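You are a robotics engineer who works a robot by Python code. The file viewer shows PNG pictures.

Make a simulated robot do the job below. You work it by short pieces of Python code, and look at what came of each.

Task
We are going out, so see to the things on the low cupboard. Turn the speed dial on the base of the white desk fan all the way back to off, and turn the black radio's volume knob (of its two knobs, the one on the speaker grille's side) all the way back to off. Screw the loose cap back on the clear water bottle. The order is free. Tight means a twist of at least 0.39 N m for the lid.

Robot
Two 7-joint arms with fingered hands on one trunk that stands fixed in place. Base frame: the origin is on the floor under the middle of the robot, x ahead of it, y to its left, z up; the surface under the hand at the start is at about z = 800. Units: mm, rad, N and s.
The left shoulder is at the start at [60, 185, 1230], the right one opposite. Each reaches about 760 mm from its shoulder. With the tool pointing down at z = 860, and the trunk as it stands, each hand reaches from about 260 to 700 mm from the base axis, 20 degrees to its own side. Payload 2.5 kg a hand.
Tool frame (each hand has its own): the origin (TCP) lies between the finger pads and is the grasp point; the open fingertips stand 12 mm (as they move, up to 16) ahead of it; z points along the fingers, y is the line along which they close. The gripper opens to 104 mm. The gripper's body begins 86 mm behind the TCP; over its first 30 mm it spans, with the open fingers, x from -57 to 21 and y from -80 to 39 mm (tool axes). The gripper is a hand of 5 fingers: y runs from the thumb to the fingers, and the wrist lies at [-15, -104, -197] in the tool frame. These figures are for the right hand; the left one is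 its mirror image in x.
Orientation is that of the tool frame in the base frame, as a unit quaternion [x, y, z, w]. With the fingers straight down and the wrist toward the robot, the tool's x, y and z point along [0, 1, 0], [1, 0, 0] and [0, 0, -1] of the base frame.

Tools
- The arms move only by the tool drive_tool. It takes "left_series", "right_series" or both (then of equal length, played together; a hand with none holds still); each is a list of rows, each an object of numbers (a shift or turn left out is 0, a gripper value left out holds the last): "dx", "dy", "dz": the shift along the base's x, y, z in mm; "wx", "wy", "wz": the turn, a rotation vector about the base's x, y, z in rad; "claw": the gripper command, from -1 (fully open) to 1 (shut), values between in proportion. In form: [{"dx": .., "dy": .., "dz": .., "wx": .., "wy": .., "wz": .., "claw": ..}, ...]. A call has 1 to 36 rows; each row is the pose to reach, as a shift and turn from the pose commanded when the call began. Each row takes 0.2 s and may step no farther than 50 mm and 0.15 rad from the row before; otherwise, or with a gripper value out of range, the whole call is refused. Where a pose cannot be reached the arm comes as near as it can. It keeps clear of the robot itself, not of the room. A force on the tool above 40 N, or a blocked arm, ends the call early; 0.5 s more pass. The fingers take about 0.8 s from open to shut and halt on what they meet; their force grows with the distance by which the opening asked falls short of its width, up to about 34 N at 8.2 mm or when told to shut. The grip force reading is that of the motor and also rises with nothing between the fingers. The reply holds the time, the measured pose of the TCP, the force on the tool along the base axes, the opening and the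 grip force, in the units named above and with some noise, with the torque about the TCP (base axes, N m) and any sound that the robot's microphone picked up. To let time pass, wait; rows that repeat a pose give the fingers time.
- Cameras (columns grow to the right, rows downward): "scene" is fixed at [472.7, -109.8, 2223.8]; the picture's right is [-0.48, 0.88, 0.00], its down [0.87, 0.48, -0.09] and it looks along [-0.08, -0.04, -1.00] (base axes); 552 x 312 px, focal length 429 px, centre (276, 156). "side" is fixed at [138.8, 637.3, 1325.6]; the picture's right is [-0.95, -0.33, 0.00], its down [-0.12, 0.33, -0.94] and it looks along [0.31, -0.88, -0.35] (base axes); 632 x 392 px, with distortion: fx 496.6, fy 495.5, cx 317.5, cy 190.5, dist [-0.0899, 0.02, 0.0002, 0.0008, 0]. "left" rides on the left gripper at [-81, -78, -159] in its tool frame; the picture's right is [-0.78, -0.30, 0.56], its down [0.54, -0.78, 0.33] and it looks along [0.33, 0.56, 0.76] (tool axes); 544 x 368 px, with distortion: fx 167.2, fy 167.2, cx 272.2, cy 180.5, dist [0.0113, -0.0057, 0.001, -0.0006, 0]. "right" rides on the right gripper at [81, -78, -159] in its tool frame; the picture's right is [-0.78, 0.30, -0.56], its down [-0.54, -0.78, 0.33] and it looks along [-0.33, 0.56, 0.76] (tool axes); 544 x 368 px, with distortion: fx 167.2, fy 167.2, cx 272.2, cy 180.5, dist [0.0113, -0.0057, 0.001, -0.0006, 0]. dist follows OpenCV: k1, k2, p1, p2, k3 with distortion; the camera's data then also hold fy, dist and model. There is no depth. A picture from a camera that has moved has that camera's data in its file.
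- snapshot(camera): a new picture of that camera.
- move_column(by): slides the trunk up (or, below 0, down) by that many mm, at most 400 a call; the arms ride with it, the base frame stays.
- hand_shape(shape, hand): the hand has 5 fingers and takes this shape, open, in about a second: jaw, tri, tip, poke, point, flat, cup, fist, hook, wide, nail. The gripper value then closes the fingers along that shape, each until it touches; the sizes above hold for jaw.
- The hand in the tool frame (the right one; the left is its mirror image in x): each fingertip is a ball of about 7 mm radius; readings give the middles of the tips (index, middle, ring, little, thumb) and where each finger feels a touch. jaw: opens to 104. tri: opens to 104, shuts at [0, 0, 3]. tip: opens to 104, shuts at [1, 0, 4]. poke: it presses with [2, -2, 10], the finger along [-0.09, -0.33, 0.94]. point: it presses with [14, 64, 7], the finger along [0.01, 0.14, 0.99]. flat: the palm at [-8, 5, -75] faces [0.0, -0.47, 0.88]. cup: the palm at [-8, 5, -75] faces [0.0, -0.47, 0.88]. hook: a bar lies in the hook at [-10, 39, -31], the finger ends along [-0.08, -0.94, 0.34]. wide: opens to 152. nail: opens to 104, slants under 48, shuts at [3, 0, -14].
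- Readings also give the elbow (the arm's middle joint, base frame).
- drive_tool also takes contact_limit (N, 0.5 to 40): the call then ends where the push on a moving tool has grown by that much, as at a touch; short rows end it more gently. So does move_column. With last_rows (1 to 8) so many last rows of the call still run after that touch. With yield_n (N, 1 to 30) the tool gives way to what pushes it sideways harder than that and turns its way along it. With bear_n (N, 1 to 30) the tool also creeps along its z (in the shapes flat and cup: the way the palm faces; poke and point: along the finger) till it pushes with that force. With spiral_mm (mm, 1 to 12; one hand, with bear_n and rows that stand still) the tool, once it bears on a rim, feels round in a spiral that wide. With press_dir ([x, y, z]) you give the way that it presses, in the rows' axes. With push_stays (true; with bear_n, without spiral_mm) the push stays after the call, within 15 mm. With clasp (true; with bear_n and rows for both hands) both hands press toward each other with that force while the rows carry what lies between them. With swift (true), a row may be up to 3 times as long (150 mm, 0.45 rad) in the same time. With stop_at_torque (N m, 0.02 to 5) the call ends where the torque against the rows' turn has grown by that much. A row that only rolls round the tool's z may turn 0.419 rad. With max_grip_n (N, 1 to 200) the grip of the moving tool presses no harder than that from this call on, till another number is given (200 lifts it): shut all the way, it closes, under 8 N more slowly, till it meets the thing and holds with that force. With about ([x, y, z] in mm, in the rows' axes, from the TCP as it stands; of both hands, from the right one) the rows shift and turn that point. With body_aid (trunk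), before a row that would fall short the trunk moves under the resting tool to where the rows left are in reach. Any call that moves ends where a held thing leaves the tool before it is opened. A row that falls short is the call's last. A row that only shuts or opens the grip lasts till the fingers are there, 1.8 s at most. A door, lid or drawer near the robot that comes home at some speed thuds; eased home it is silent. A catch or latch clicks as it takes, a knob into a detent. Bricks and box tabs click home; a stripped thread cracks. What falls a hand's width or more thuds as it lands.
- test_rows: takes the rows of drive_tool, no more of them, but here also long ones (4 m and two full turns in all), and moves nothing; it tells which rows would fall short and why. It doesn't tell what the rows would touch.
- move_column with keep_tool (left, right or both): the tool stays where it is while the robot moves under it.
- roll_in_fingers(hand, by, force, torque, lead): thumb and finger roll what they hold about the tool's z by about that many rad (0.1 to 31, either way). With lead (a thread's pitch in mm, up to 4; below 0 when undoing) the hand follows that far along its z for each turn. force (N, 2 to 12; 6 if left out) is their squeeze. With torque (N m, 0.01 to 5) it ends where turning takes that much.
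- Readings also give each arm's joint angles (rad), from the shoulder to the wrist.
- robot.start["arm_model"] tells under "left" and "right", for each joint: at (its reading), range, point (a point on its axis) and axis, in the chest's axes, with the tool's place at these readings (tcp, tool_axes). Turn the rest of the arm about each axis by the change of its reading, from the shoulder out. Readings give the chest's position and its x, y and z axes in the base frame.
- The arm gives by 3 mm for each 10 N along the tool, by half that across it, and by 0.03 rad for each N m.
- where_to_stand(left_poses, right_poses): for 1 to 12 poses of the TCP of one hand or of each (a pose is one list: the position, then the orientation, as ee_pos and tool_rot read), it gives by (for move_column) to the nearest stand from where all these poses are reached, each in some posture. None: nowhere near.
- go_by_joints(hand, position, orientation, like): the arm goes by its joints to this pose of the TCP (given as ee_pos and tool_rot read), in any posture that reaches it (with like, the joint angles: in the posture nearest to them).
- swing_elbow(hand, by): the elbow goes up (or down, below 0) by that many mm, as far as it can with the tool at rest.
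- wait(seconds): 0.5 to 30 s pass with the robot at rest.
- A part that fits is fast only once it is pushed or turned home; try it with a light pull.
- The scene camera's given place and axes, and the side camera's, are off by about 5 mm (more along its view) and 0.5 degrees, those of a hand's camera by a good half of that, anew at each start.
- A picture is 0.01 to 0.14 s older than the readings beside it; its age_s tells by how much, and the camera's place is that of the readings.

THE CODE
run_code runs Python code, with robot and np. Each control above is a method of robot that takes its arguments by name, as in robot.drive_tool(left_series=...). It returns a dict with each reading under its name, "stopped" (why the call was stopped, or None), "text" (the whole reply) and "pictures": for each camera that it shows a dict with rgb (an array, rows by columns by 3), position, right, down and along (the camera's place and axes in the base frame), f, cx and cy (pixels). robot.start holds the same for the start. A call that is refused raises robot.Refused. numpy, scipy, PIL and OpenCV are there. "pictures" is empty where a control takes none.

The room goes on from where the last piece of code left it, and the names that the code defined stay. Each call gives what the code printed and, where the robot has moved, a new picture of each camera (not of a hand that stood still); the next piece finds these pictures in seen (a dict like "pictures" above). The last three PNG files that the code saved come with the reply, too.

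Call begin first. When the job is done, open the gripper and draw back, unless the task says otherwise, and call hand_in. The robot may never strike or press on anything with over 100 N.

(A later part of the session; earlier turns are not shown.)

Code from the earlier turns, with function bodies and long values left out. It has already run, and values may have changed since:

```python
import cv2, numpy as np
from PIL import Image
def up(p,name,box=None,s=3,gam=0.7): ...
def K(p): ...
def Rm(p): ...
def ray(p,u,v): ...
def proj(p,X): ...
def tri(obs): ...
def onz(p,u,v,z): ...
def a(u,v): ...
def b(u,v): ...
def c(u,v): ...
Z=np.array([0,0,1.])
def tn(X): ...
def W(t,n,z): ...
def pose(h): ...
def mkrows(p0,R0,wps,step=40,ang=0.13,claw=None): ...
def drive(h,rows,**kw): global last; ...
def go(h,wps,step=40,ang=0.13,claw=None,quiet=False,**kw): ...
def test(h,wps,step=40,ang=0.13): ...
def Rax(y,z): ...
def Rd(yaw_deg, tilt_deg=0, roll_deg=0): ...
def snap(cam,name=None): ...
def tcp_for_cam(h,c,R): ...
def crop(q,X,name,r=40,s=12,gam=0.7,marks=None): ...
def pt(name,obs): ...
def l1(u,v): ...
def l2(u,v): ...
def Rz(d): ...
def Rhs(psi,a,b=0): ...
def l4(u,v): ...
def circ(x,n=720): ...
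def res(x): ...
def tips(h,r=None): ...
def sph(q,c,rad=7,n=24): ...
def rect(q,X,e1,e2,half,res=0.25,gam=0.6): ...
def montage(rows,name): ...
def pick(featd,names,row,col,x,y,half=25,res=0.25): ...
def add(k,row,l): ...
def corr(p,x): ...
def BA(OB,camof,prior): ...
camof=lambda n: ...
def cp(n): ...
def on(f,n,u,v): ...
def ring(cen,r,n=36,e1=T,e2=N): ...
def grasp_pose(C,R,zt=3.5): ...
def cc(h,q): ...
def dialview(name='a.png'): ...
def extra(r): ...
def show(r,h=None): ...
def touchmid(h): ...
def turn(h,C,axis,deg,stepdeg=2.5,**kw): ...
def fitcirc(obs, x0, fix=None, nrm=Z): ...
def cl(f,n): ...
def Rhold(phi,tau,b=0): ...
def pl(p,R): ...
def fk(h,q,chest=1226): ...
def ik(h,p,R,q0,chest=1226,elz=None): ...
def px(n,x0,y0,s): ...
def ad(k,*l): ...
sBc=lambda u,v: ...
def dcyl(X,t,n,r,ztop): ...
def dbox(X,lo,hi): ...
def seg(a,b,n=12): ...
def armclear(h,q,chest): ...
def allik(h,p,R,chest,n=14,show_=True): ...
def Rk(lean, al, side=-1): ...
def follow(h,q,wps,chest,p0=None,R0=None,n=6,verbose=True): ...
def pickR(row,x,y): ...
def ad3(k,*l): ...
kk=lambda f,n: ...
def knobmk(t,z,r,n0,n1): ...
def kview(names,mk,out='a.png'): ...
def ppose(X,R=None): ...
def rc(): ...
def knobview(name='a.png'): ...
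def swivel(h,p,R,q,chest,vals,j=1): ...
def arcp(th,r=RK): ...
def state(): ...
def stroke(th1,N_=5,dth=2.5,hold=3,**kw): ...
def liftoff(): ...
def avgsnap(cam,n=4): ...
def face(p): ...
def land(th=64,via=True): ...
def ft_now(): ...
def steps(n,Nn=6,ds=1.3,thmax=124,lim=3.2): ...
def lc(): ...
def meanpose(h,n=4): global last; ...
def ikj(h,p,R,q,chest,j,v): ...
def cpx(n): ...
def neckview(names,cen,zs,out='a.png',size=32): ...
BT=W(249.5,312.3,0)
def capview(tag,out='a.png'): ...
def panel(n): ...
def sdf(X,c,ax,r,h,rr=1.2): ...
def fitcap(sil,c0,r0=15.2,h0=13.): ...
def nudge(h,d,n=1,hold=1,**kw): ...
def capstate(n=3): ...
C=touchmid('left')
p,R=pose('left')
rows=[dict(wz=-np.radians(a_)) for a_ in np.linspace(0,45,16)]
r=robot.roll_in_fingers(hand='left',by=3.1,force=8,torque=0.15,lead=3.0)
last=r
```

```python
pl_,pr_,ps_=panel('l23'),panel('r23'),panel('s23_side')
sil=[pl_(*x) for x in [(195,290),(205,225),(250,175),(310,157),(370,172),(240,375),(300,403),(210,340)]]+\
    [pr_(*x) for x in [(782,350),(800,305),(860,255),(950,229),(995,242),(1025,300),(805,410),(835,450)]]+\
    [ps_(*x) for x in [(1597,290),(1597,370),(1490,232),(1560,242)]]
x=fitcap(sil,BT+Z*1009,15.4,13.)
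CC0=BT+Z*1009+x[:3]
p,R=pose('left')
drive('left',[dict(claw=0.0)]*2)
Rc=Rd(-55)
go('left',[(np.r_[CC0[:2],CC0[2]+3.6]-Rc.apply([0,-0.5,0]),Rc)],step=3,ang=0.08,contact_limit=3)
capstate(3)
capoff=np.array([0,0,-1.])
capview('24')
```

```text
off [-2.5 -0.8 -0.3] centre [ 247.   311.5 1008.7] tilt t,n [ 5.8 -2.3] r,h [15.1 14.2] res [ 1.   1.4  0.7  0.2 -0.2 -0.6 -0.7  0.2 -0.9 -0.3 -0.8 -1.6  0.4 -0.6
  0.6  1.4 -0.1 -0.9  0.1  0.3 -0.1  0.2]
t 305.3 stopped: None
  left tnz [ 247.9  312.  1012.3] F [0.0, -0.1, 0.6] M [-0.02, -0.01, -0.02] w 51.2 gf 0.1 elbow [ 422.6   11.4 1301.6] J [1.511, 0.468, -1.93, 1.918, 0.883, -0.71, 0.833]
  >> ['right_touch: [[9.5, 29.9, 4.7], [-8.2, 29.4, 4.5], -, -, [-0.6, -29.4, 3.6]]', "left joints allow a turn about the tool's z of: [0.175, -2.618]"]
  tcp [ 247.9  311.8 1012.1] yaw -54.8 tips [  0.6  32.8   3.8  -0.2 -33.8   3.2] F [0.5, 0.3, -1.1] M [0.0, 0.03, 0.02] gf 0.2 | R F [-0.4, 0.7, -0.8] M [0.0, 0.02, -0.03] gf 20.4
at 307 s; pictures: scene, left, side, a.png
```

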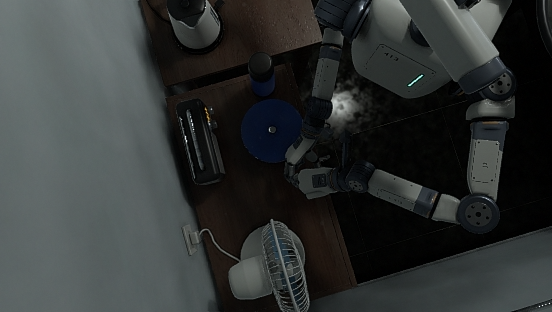

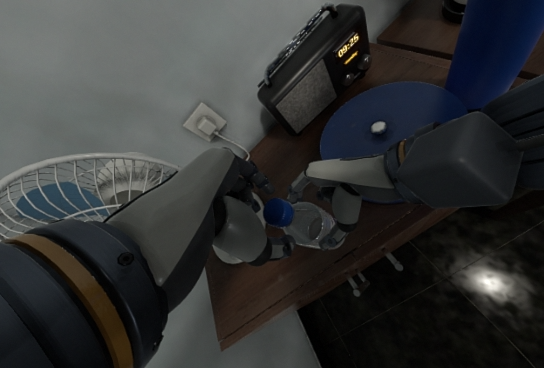

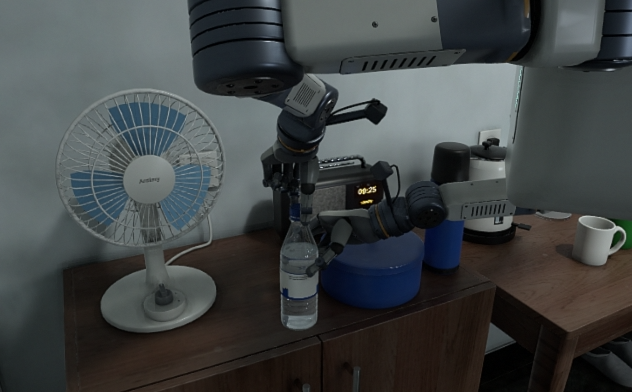

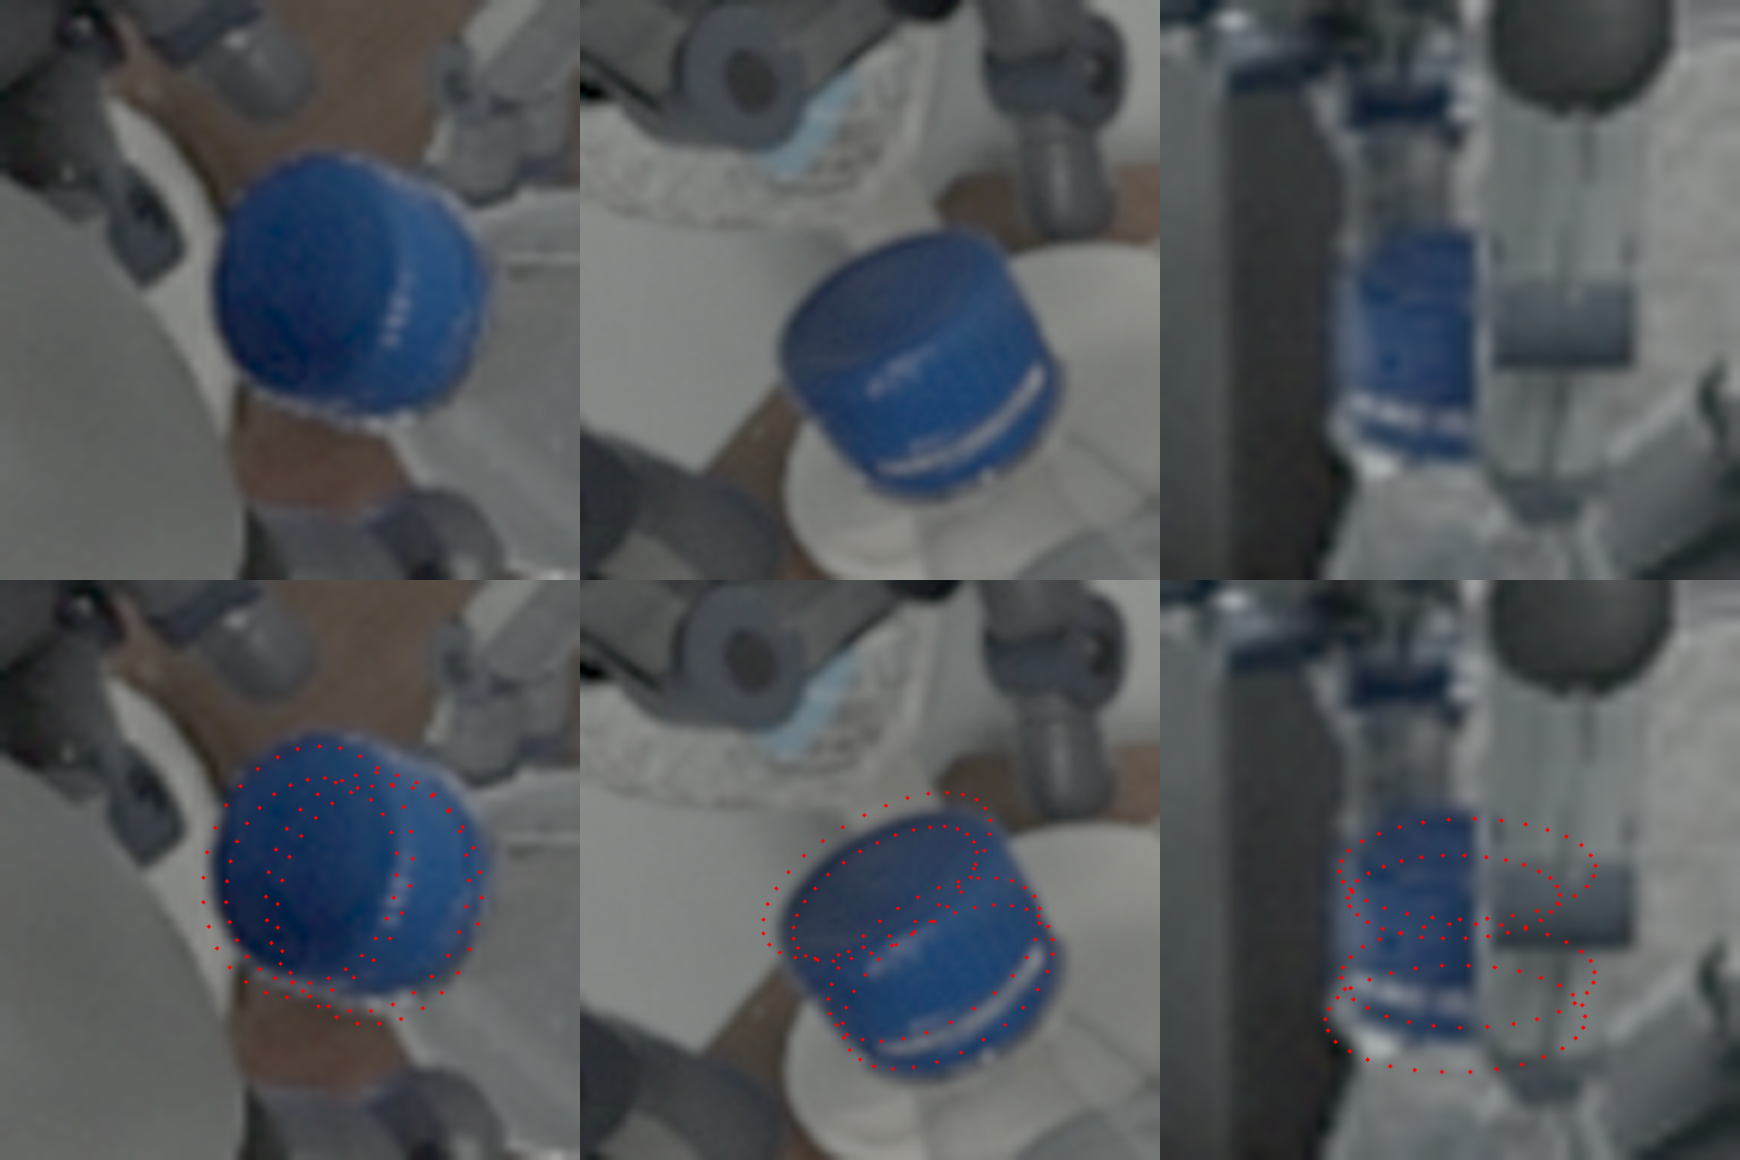

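```python
nudge('left',W(0,1.3,0.8),1,2)
r=drive('left',[dict(claw=0.25),dict(claw=1.0),dict(claw=1.0)],max_grip_n=10)
last=robot.wait(seconds=1)
r=drive('left',[dict(claw=1.0)]*4,max_grip_n=30)
r=drive('right',[dict(claw=1.0)]*4,max_grip_n=26)
capstate(3)
C=touchmid('left');print(tn(C))
def tighten(deg,stop,stepdeg=1.5,lead=3.):
    p,R=pose('left');n=int(np.ceil(deg/stepdeg))
    rows=[dict(wz=float(-np.radians(deg)*i/n),dz=float(-lead*deg/360*i/n)) for i in range(1,n+1)]
    r=drive('left',rows,about=[float(x) for x in C-p],stop_at_torque=stop);show(r)
    print('  turned',np.degrees((pose('left')[1]*R.inv()).as_rotvec()[2]))
tighten(50,0.3)
capstate(3)
capview('25')
```

```text
tcp [ 247.9  313.5 1012.9] yaw -54.8 tips [ -0.5  19.1   3.9   0.3 -21.    2.8] F [-0.3, 0.4, -0.7] M [0.0, 0.02, -0.01] gf 13.1 | R F [1.0, 0.7, -0.2] M [0.08, 0.07, 0.02] gf 25.9
[[1.3, 15.1, 3.5], None, None, None, [0.3, -15.8, 4.0]]
[ 248.8  313.3 1009.1]
t 319.9 stopped: stopped in row 18 (left hand): the torque grew by the amount asked; the commanded pose is now the measured one
  left tnz [ 248.3  314.2 1012.5] F [-0.5, -0.3, 0.8] M [0.02, -0.01, 0.34] w 22.3 gf 29.8 elbow [ 422.4   26.9 1325.5] J [1.607, 0.422, -2.051, 1.742, 1.578, -0.459, -0.091]
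  right tnz [247.9 314.4 917.9] F [0.7, 0.9, 0.5] M [-0.03, -0.04, -0.3] w 47.5 gf 26.0 elbow [-156.6  102.2 1075.2] J [-0.438, 0.017, -0.283, 1.857, -0.473, -0.358, 1.576]
  >> ['left_touch: [[-0.9, 16.1, 5.0], -, -, -, [-1.0, -15.0, 3.2]]', 'right_touch: [[9.2, 30.5, 4.5], [-8.5, 28.9, 4.3], -, -, [1.4, -29.6, 3.3]]', "left joints allow a turn about the tool's z of: [0.0, 0.0]", 'stopped in row 18 (left hand): the torque grew by the amount asked; the commanded pose is now the measured one']
  turned -23.609737485879528
  tcp [ 248.1  314.2 1012.5] yaw -78.4 tips [ -0.1  19.1   3.8  -0.4 -19.5   2.1] F [-0.4, 0.2, -0.6] M [0.03, 0.0, 0.35] gf 30.0 | R F [1.5, 0.4, 1.6] M [0.03, 0.01, -0.36] gf 26.1
at 321 s; pictures: scene, left, side, a.png
```

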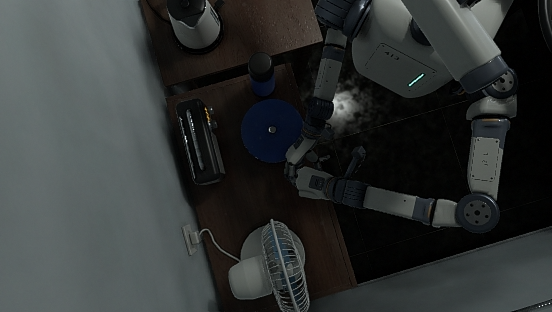

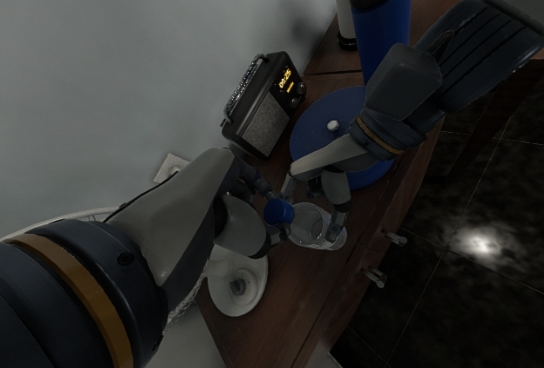

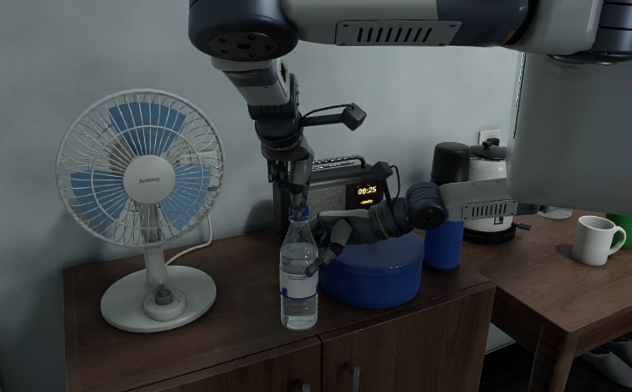

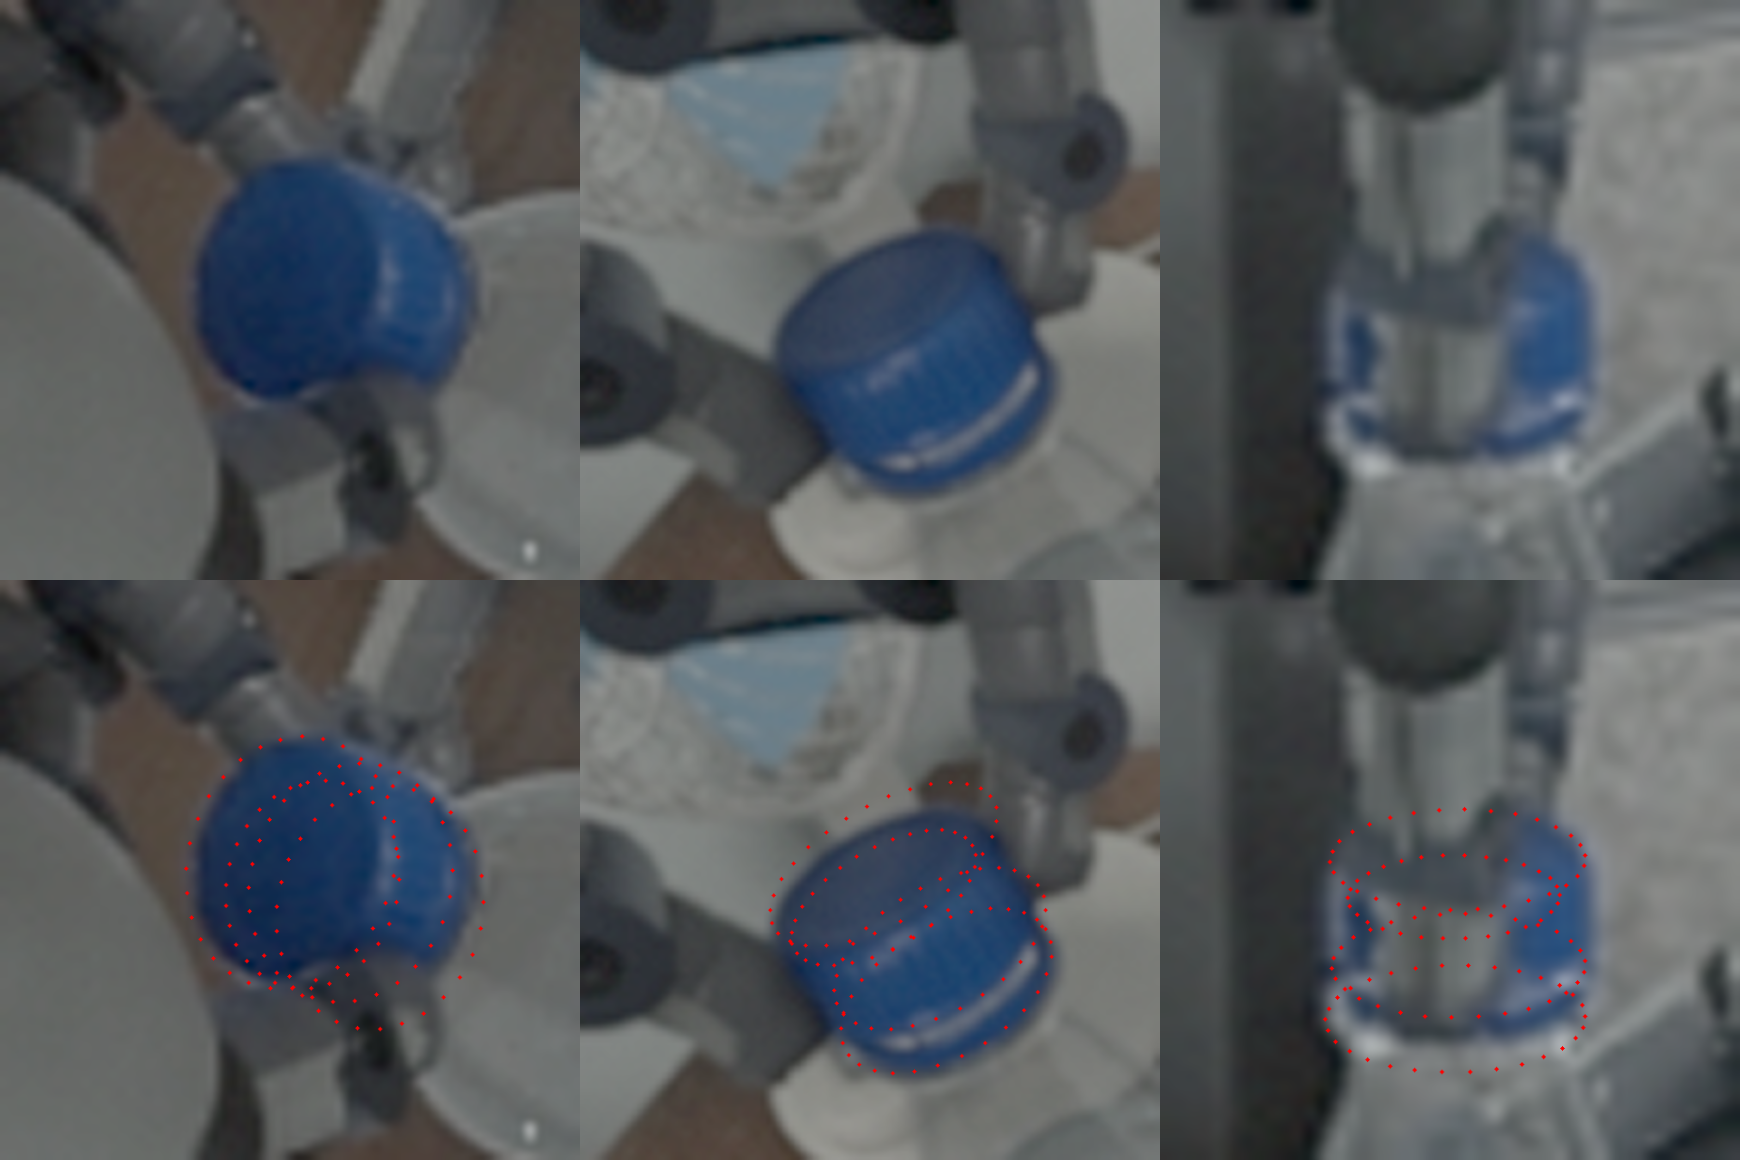

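```python
def meanM(n=4):
    global last
    Ms=[]
    for i in range(n):
        last=robot.wait(seconds=0.5);Ms.append([last['left_moment'][2],last['right_moment'][2]])
    return np.mean(Ms,0)
print(np.round(meanM(),3).tolist())
for i in range(8):
    p,R=pose('left')
    rows=[dict(wz=float(-np.radians(a_))) for a_ in (1,2,3,3)]
    r=drive('left',rows,about=[float(x) for x in C-p]);extra_=[l for l in r['text'].split('\n') if 'heard' in l or 'stopped' in l or 'reach' in l]
    M=meanM(3);p,R=pose('left')
    print('yaw %.1f'%np.degrees(np.arctan2(*R.apply([0,1,0])[[1,0]])),np.round(M,3).tolist(),last['left_touch'][0],last['left_touch'][4],last['left_force'],extra_)
    if M[0]>0.49 or extra_: break
capview('26')
```

```text
[0.36, -0.358]
yaw -81.2 [0.407, -0.403] [-0.8, 16.4, 3.9] [-0.4, -14.6, 2.1] [-1.3, 0.4, 0.5] []
yaw -84.2 [0.46, -0.48] [-1.3, 15.9, 3.8] [0.2, -15.3, 2.5] [-0.8, 0.8, 0.4] []
yaw -87.0 [0.503, -0.497] [-1.2, 15.8, 4.1] [-0.2, -15.3, 1.5] [1.2, 1.1, -0.8] []
at 331 s; pictures: scene, left, side, a.png
```

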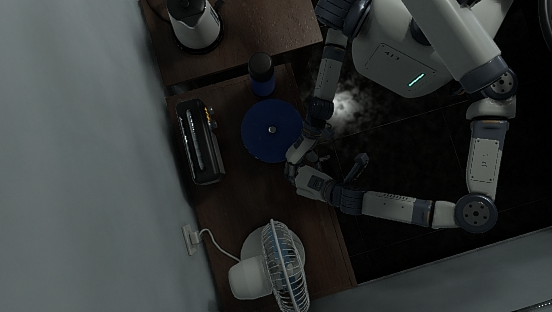

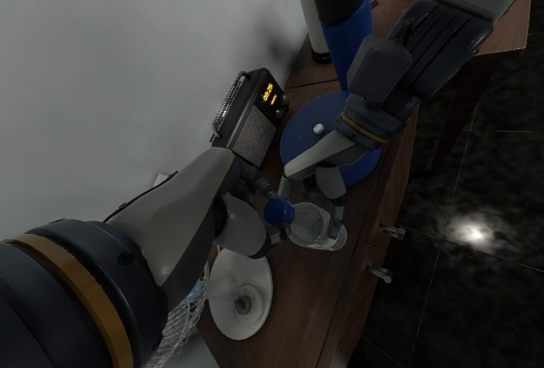

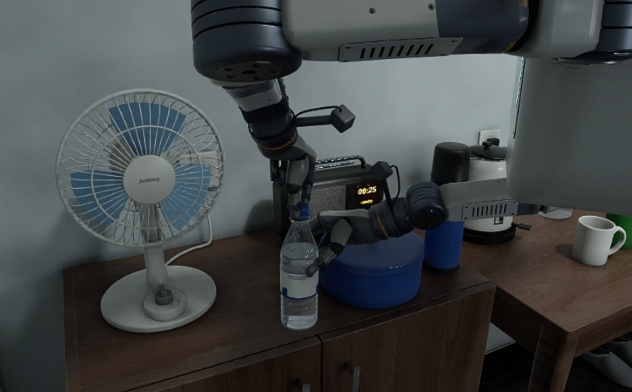

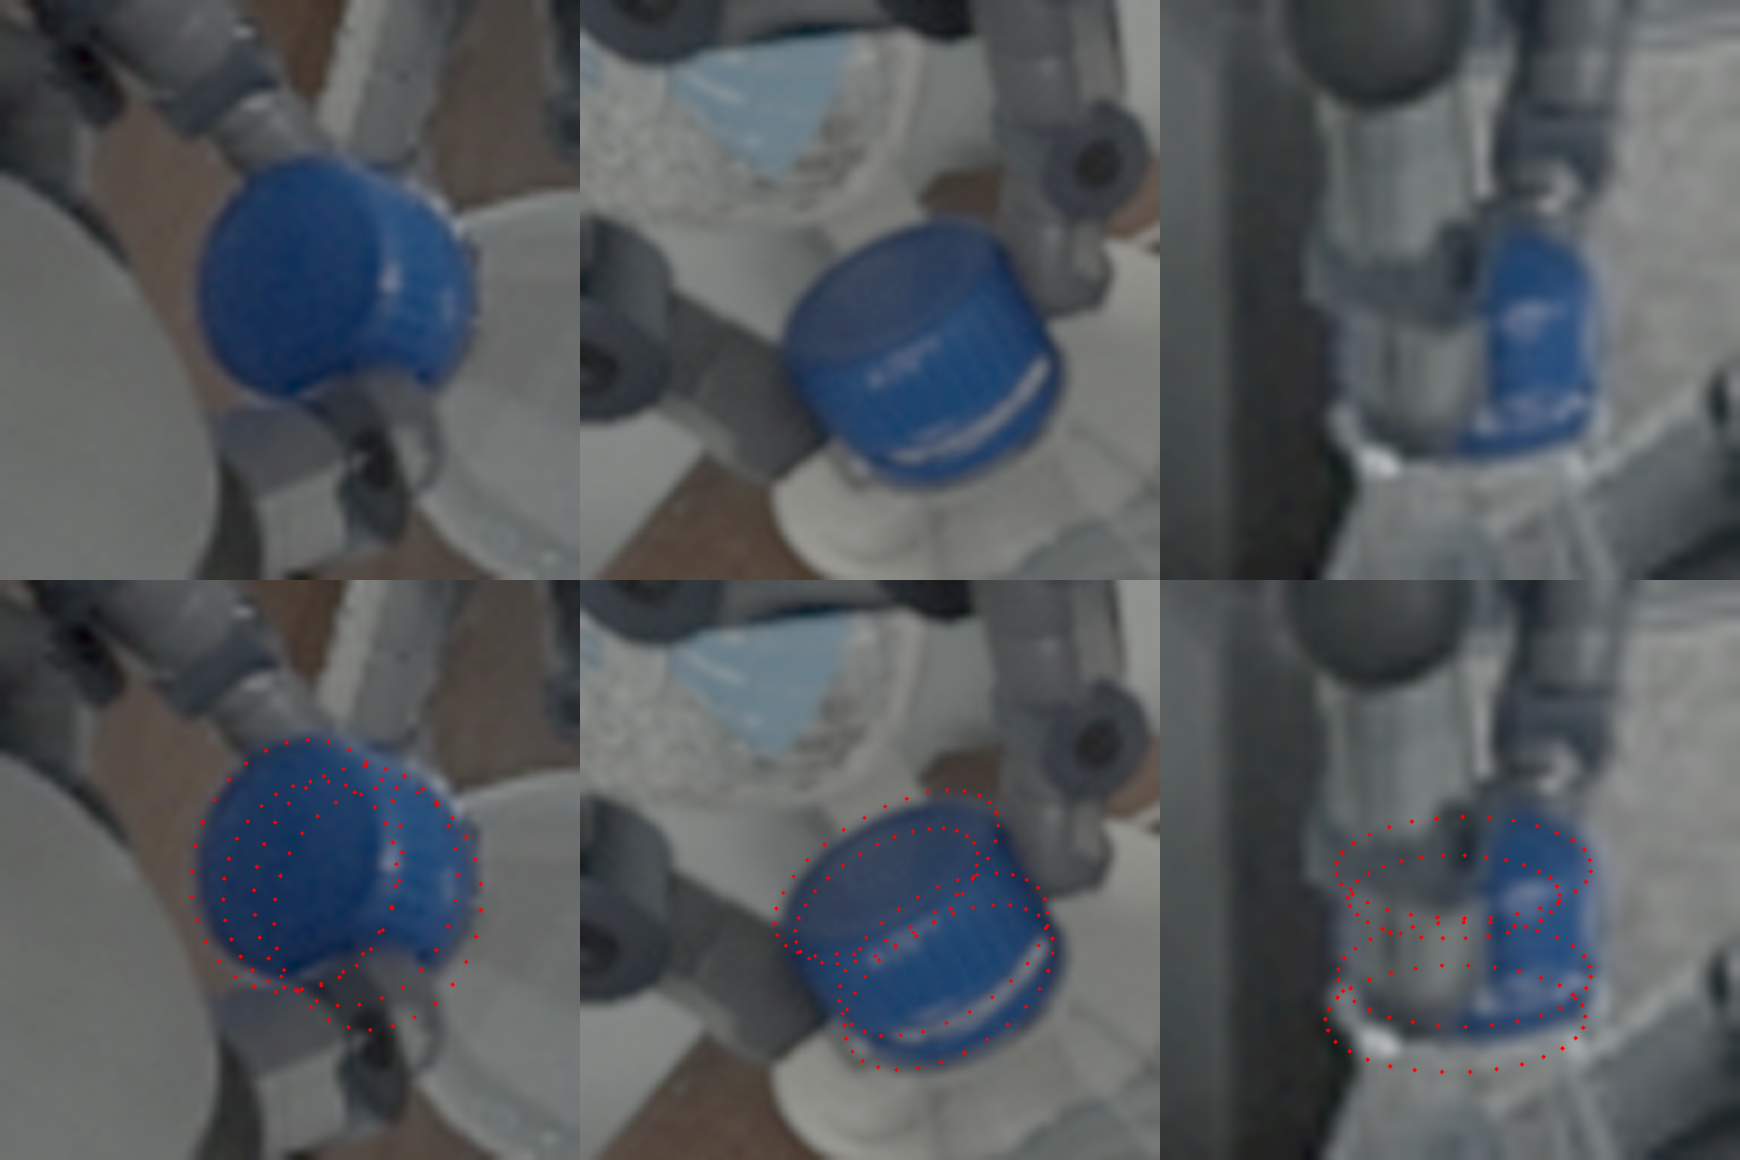

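```python
r=drive('left',[dict(claw=0.1)]*3);show(r)
r=drive('left',[dict(claw=0.25),dict(claw=1.0),dict(claw=1.0)],max_grip_n=14)
last=robot.wait(seconds=1.5);print(last['left_force'],last['right_force'],last['left_grasp_force'],last['left_moment'])
z0=pose('left')[0][2]
r=nudge('left',Z*4,10,0,contact_limit=4);show(r)
last=robot.wait(seconds=1);print(last['left_force'],last['right_force'],pose('left')[0][2]-z0)
capview('27')
```

```text
t 332.8 stopped: None
  left tnz [ 247.9  313.  1011.8] F [-0.8, 0.2, -0.6] M [0.0, -0.01, 0.01] w 47.5 gf 0.1 elbow [ 420.9   21.7 1307.4] J [1.524, 0.433, -1.937, 1.66, 1.798, -0.579, -0.496]
  right tnz [247.3 313.5 918. ] F [-0.2, 2.8, 1.3] M [0.1, 0.18, -0.05] w 47.1 gf 25.7 elbow [-158.8  107.3 1077.1] J [-0.433, 0.037, -0.291, 1.861, -0.452, -0.368, 1.578]
  >> ['right_touch: [[8.7, 28.7, 4.2], [-7.2, 27.8, 3.5], -, -, [-1.6, -30.0, 2.2]]', "left joints allow a turn about the tool's z of: [2.443, 0.0]"]
[0.7, 0.9, 0.8] [0.2, 0.1, 1.1] 14.2 [0.04, -0.01, 0.01]
t 338.9 stopped: stopped in row 10 (left hand): the force on the tool changed by as much as was asked; the commanded pose now lies on the row's line, as far along as the tool got
  left tnz [ 248.1  313.2 1013.3] F [0.8, -0.8, 0.7] M [0.02, 0.01, 0.05] w 27.6 gf 13.8 elbow [ 419.7   22.  1304.7] J [1.524, 0.435, -1.936, 1.662, 1.796, -0.581, -0.492]
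  right tnz [247.5 313.5 917.8] F [-0.6, 0.0, -0.1] M [-0.03, -0.08, -0.04] w 47.5 gf 25.9 elbow [-156.7  107.9 1076.4] J [-0.435, 0.033, -0.288, 1.859, -0.461, -0.361, 1.576]
  >> ['left_touch: [[-0.6, 15.2, 3.1], -, -, -, [0.6, -15.6, 3.0]]', 'right_touch: [[8.2, 29.7, 4.2], [-8.0, 28.5, 3.8], -, -, [0.1, -30.8, 2.9]]', "left joints allow a turn about the tool's z of: [2.443, 0.0]", "stopped in row 10 (left hand): the force on the tool changed by as much as was asked; the commanded pose now lies on the row's line, as far along as the tool got"]
[-0.1, 0.4, 1.4] [-0.6, 0.5, 0.5] 1.5
at 340 s; pictures: scene, left, side, a.png
```

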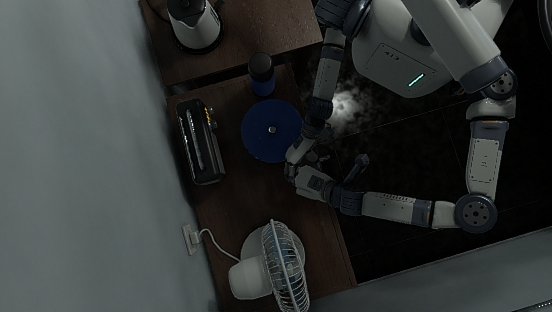

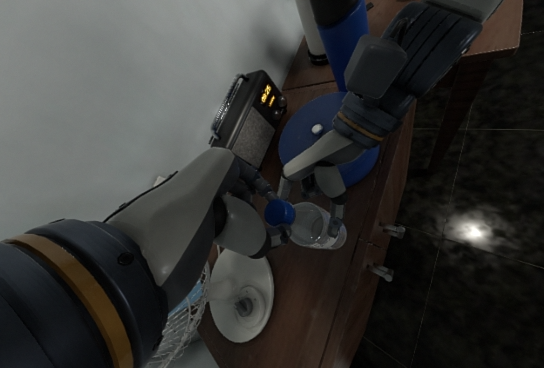

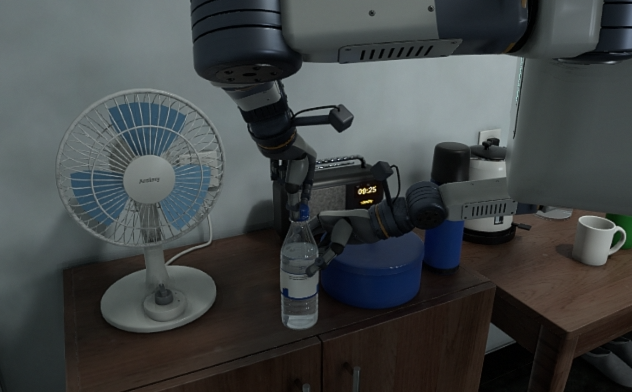

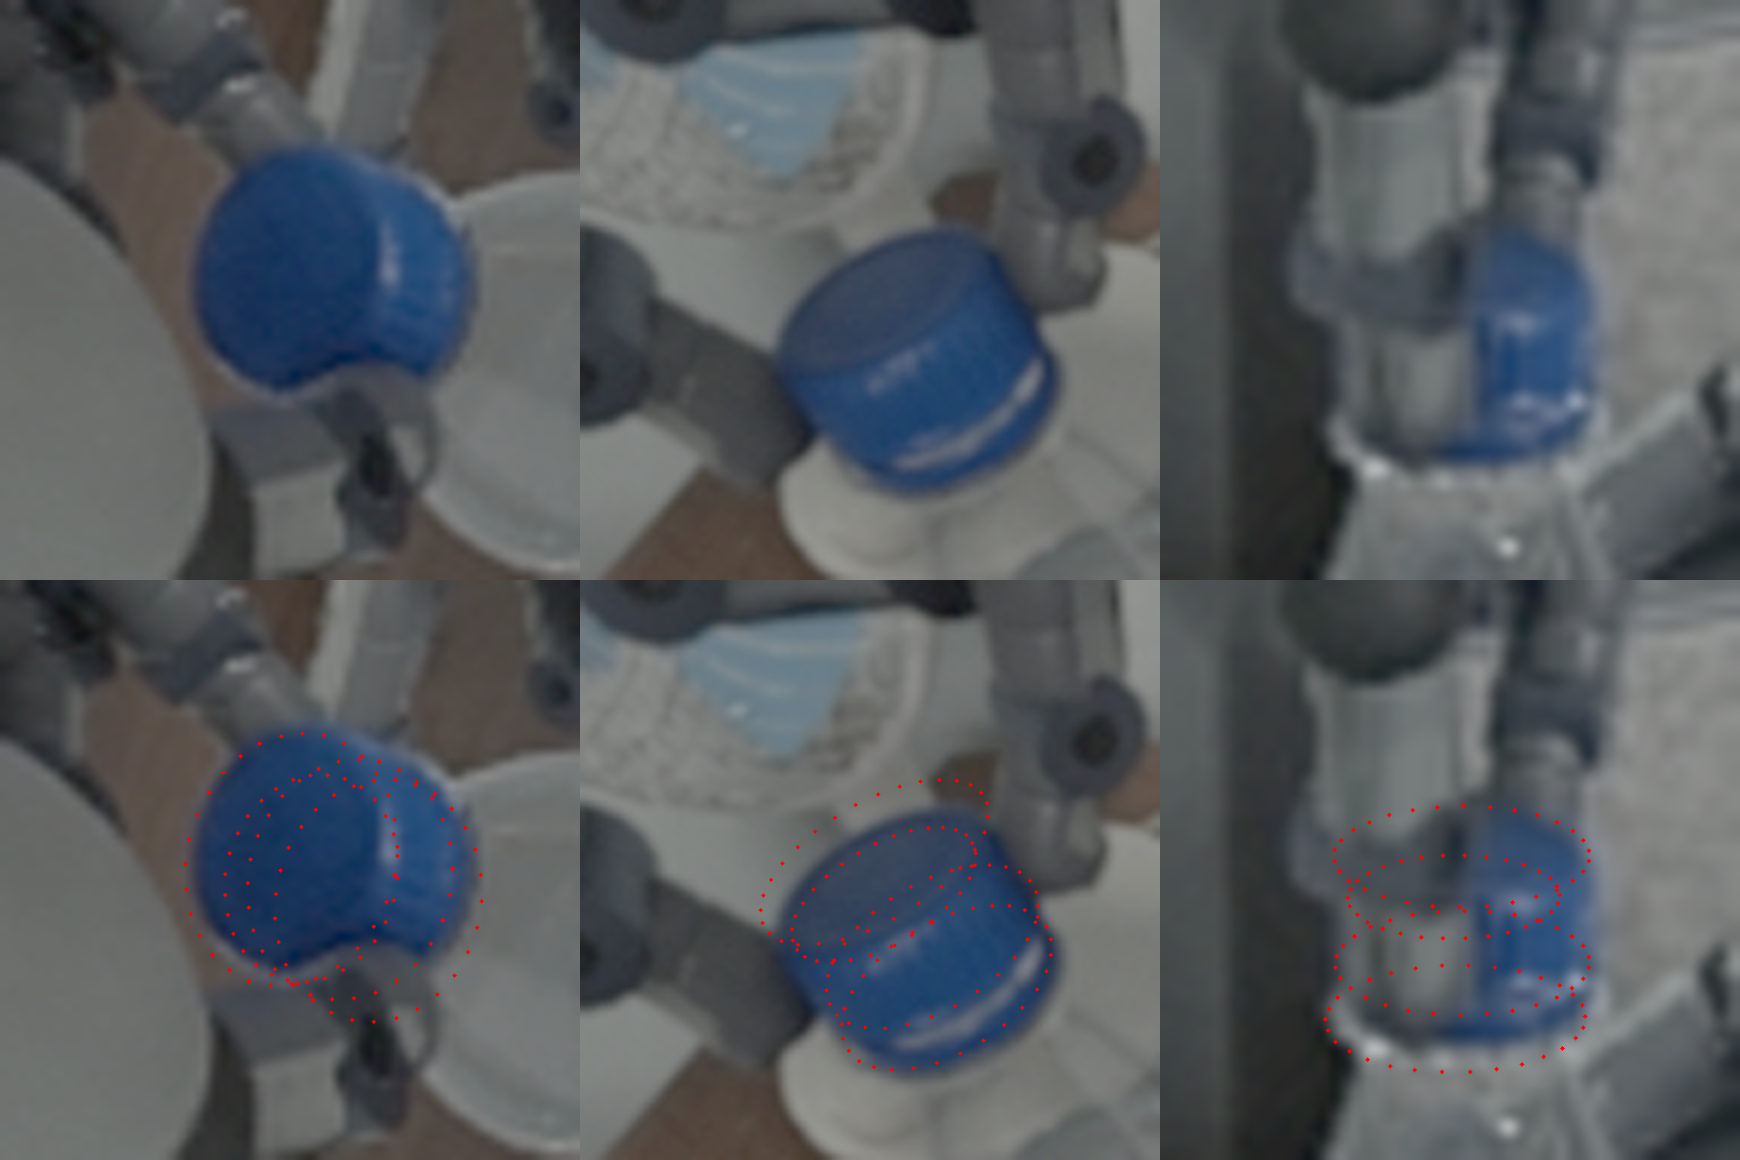

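```python
r=drive('left',[dict(claw=1.0)]*4,max_grip_n=30);last=robot.wait(seconds=1)
C=touchmid('left');print(np.round(meanM(2),3).tolist(),last['left_grasp_force'])
R00=pose('left')[1]
for i in range(10):
    p,R=pose('left')
    rows=[dict(wz=float(-np.radians(a_))) for a_ in (1,2,2.5,2.5)]
    r=drive('left',rows,about=[float(x) for x in C-p]);extra_=[l for l in r['text'].split('\n') if 'heard' in l or 'stopped' in l or 'reach' in l]
    M=meanM(3);p,R=pose('left')
    print('turn %.1f'%np.degrees((R*R00.inv()).as_rotvec()[2]),np.round(M,3).tolist(),last['left_force'],extra_)
    if M[0]>0.47 or extra_: break
```

```text
[[0.3, 16.5, 3.3], None, None, None, [0.7, -14.9, 3.7]]
[0.035, -0.045] 30.0
turn -2.2 [0.09, -0.093] [0.8, 0.1, -1.6] []
turn -4.7 [0.157, -0.167] [1.1, -0.1, -1.7] []
turn -7.1 [0.213, -0.24] [0.5, -0.5, -2.6] []
turn -9.4 [0.263, -0.283] [-1.0, 0.8, -1.7] []
turn -11.9 [0.197, -0.227] [-1.2, -0.1, -1.9] []
turn -14.4 [0.22, -0.24] [0.4, 0.2, -2.1] []
turn -16.8 [0.273, -0.26] [0.8, 0.0, -0.8] []
turn -19.2 [0.353, -0.363] [0.2, 0.5, -1.6] []
turn -21.5 [0.393, -0.42] [-0.6, 0.2, -0.1] []
turn -24.2 [0.463, -0.47] [-0.7, 0.4, -1.1] []
at 368 s; pictures: scene, left, side
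```

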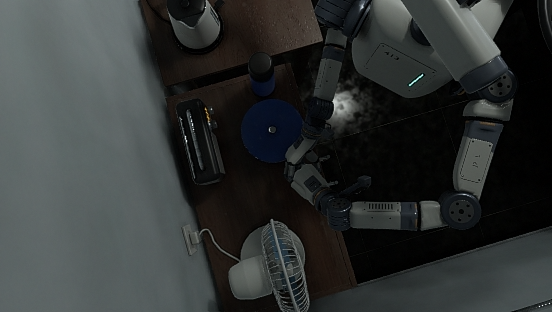

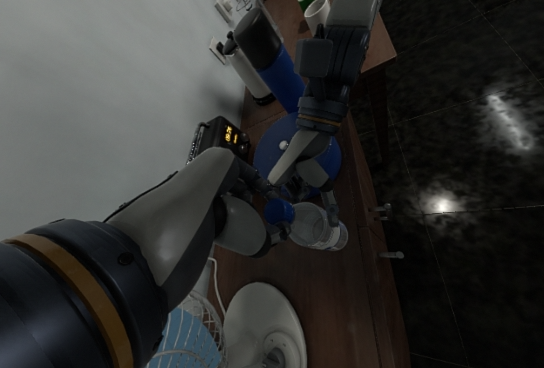

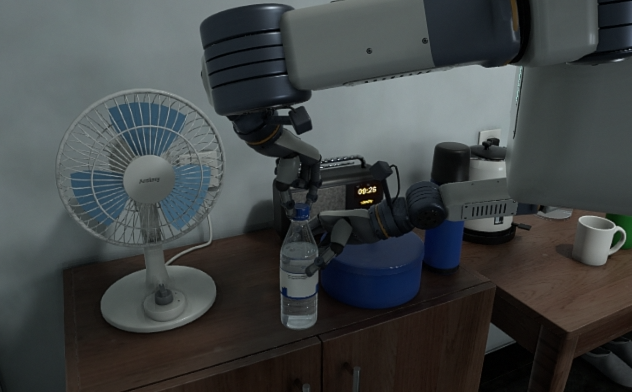

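```python
print(np.round(meanM(4),3).tolist(),last['left_touch'],last['right_touch'],last['left_fingertips'][0],last['left_fingertips'][4])
capview('28','b.png')
ims=[crop(cpx(n),BT+Z*890,None,34,8,0.6).im for n in ('s5_side','s21_side','s23_side','s26_side','s27_side','s28_side')]
Image.fromarray(np.vstack([np.hstack(ims[:3]),np.hstack(ims[3:])])).save('a.png')
```

```text
[0.467, -0.445] [[-1.3, 16.4, 4.1], None, None, None, [-0.7, -14.7, 2.2]] [[9.2, 29.8, 2.7], [-8.5, 29.2, 3.5], None, None, [0.1, -30.5, 2.8]] [-1.0, 20.2, 3.8] [-0.4, -19.2, 1.8]
at 370 s; pictures: scene, side, b.png, a.png
```

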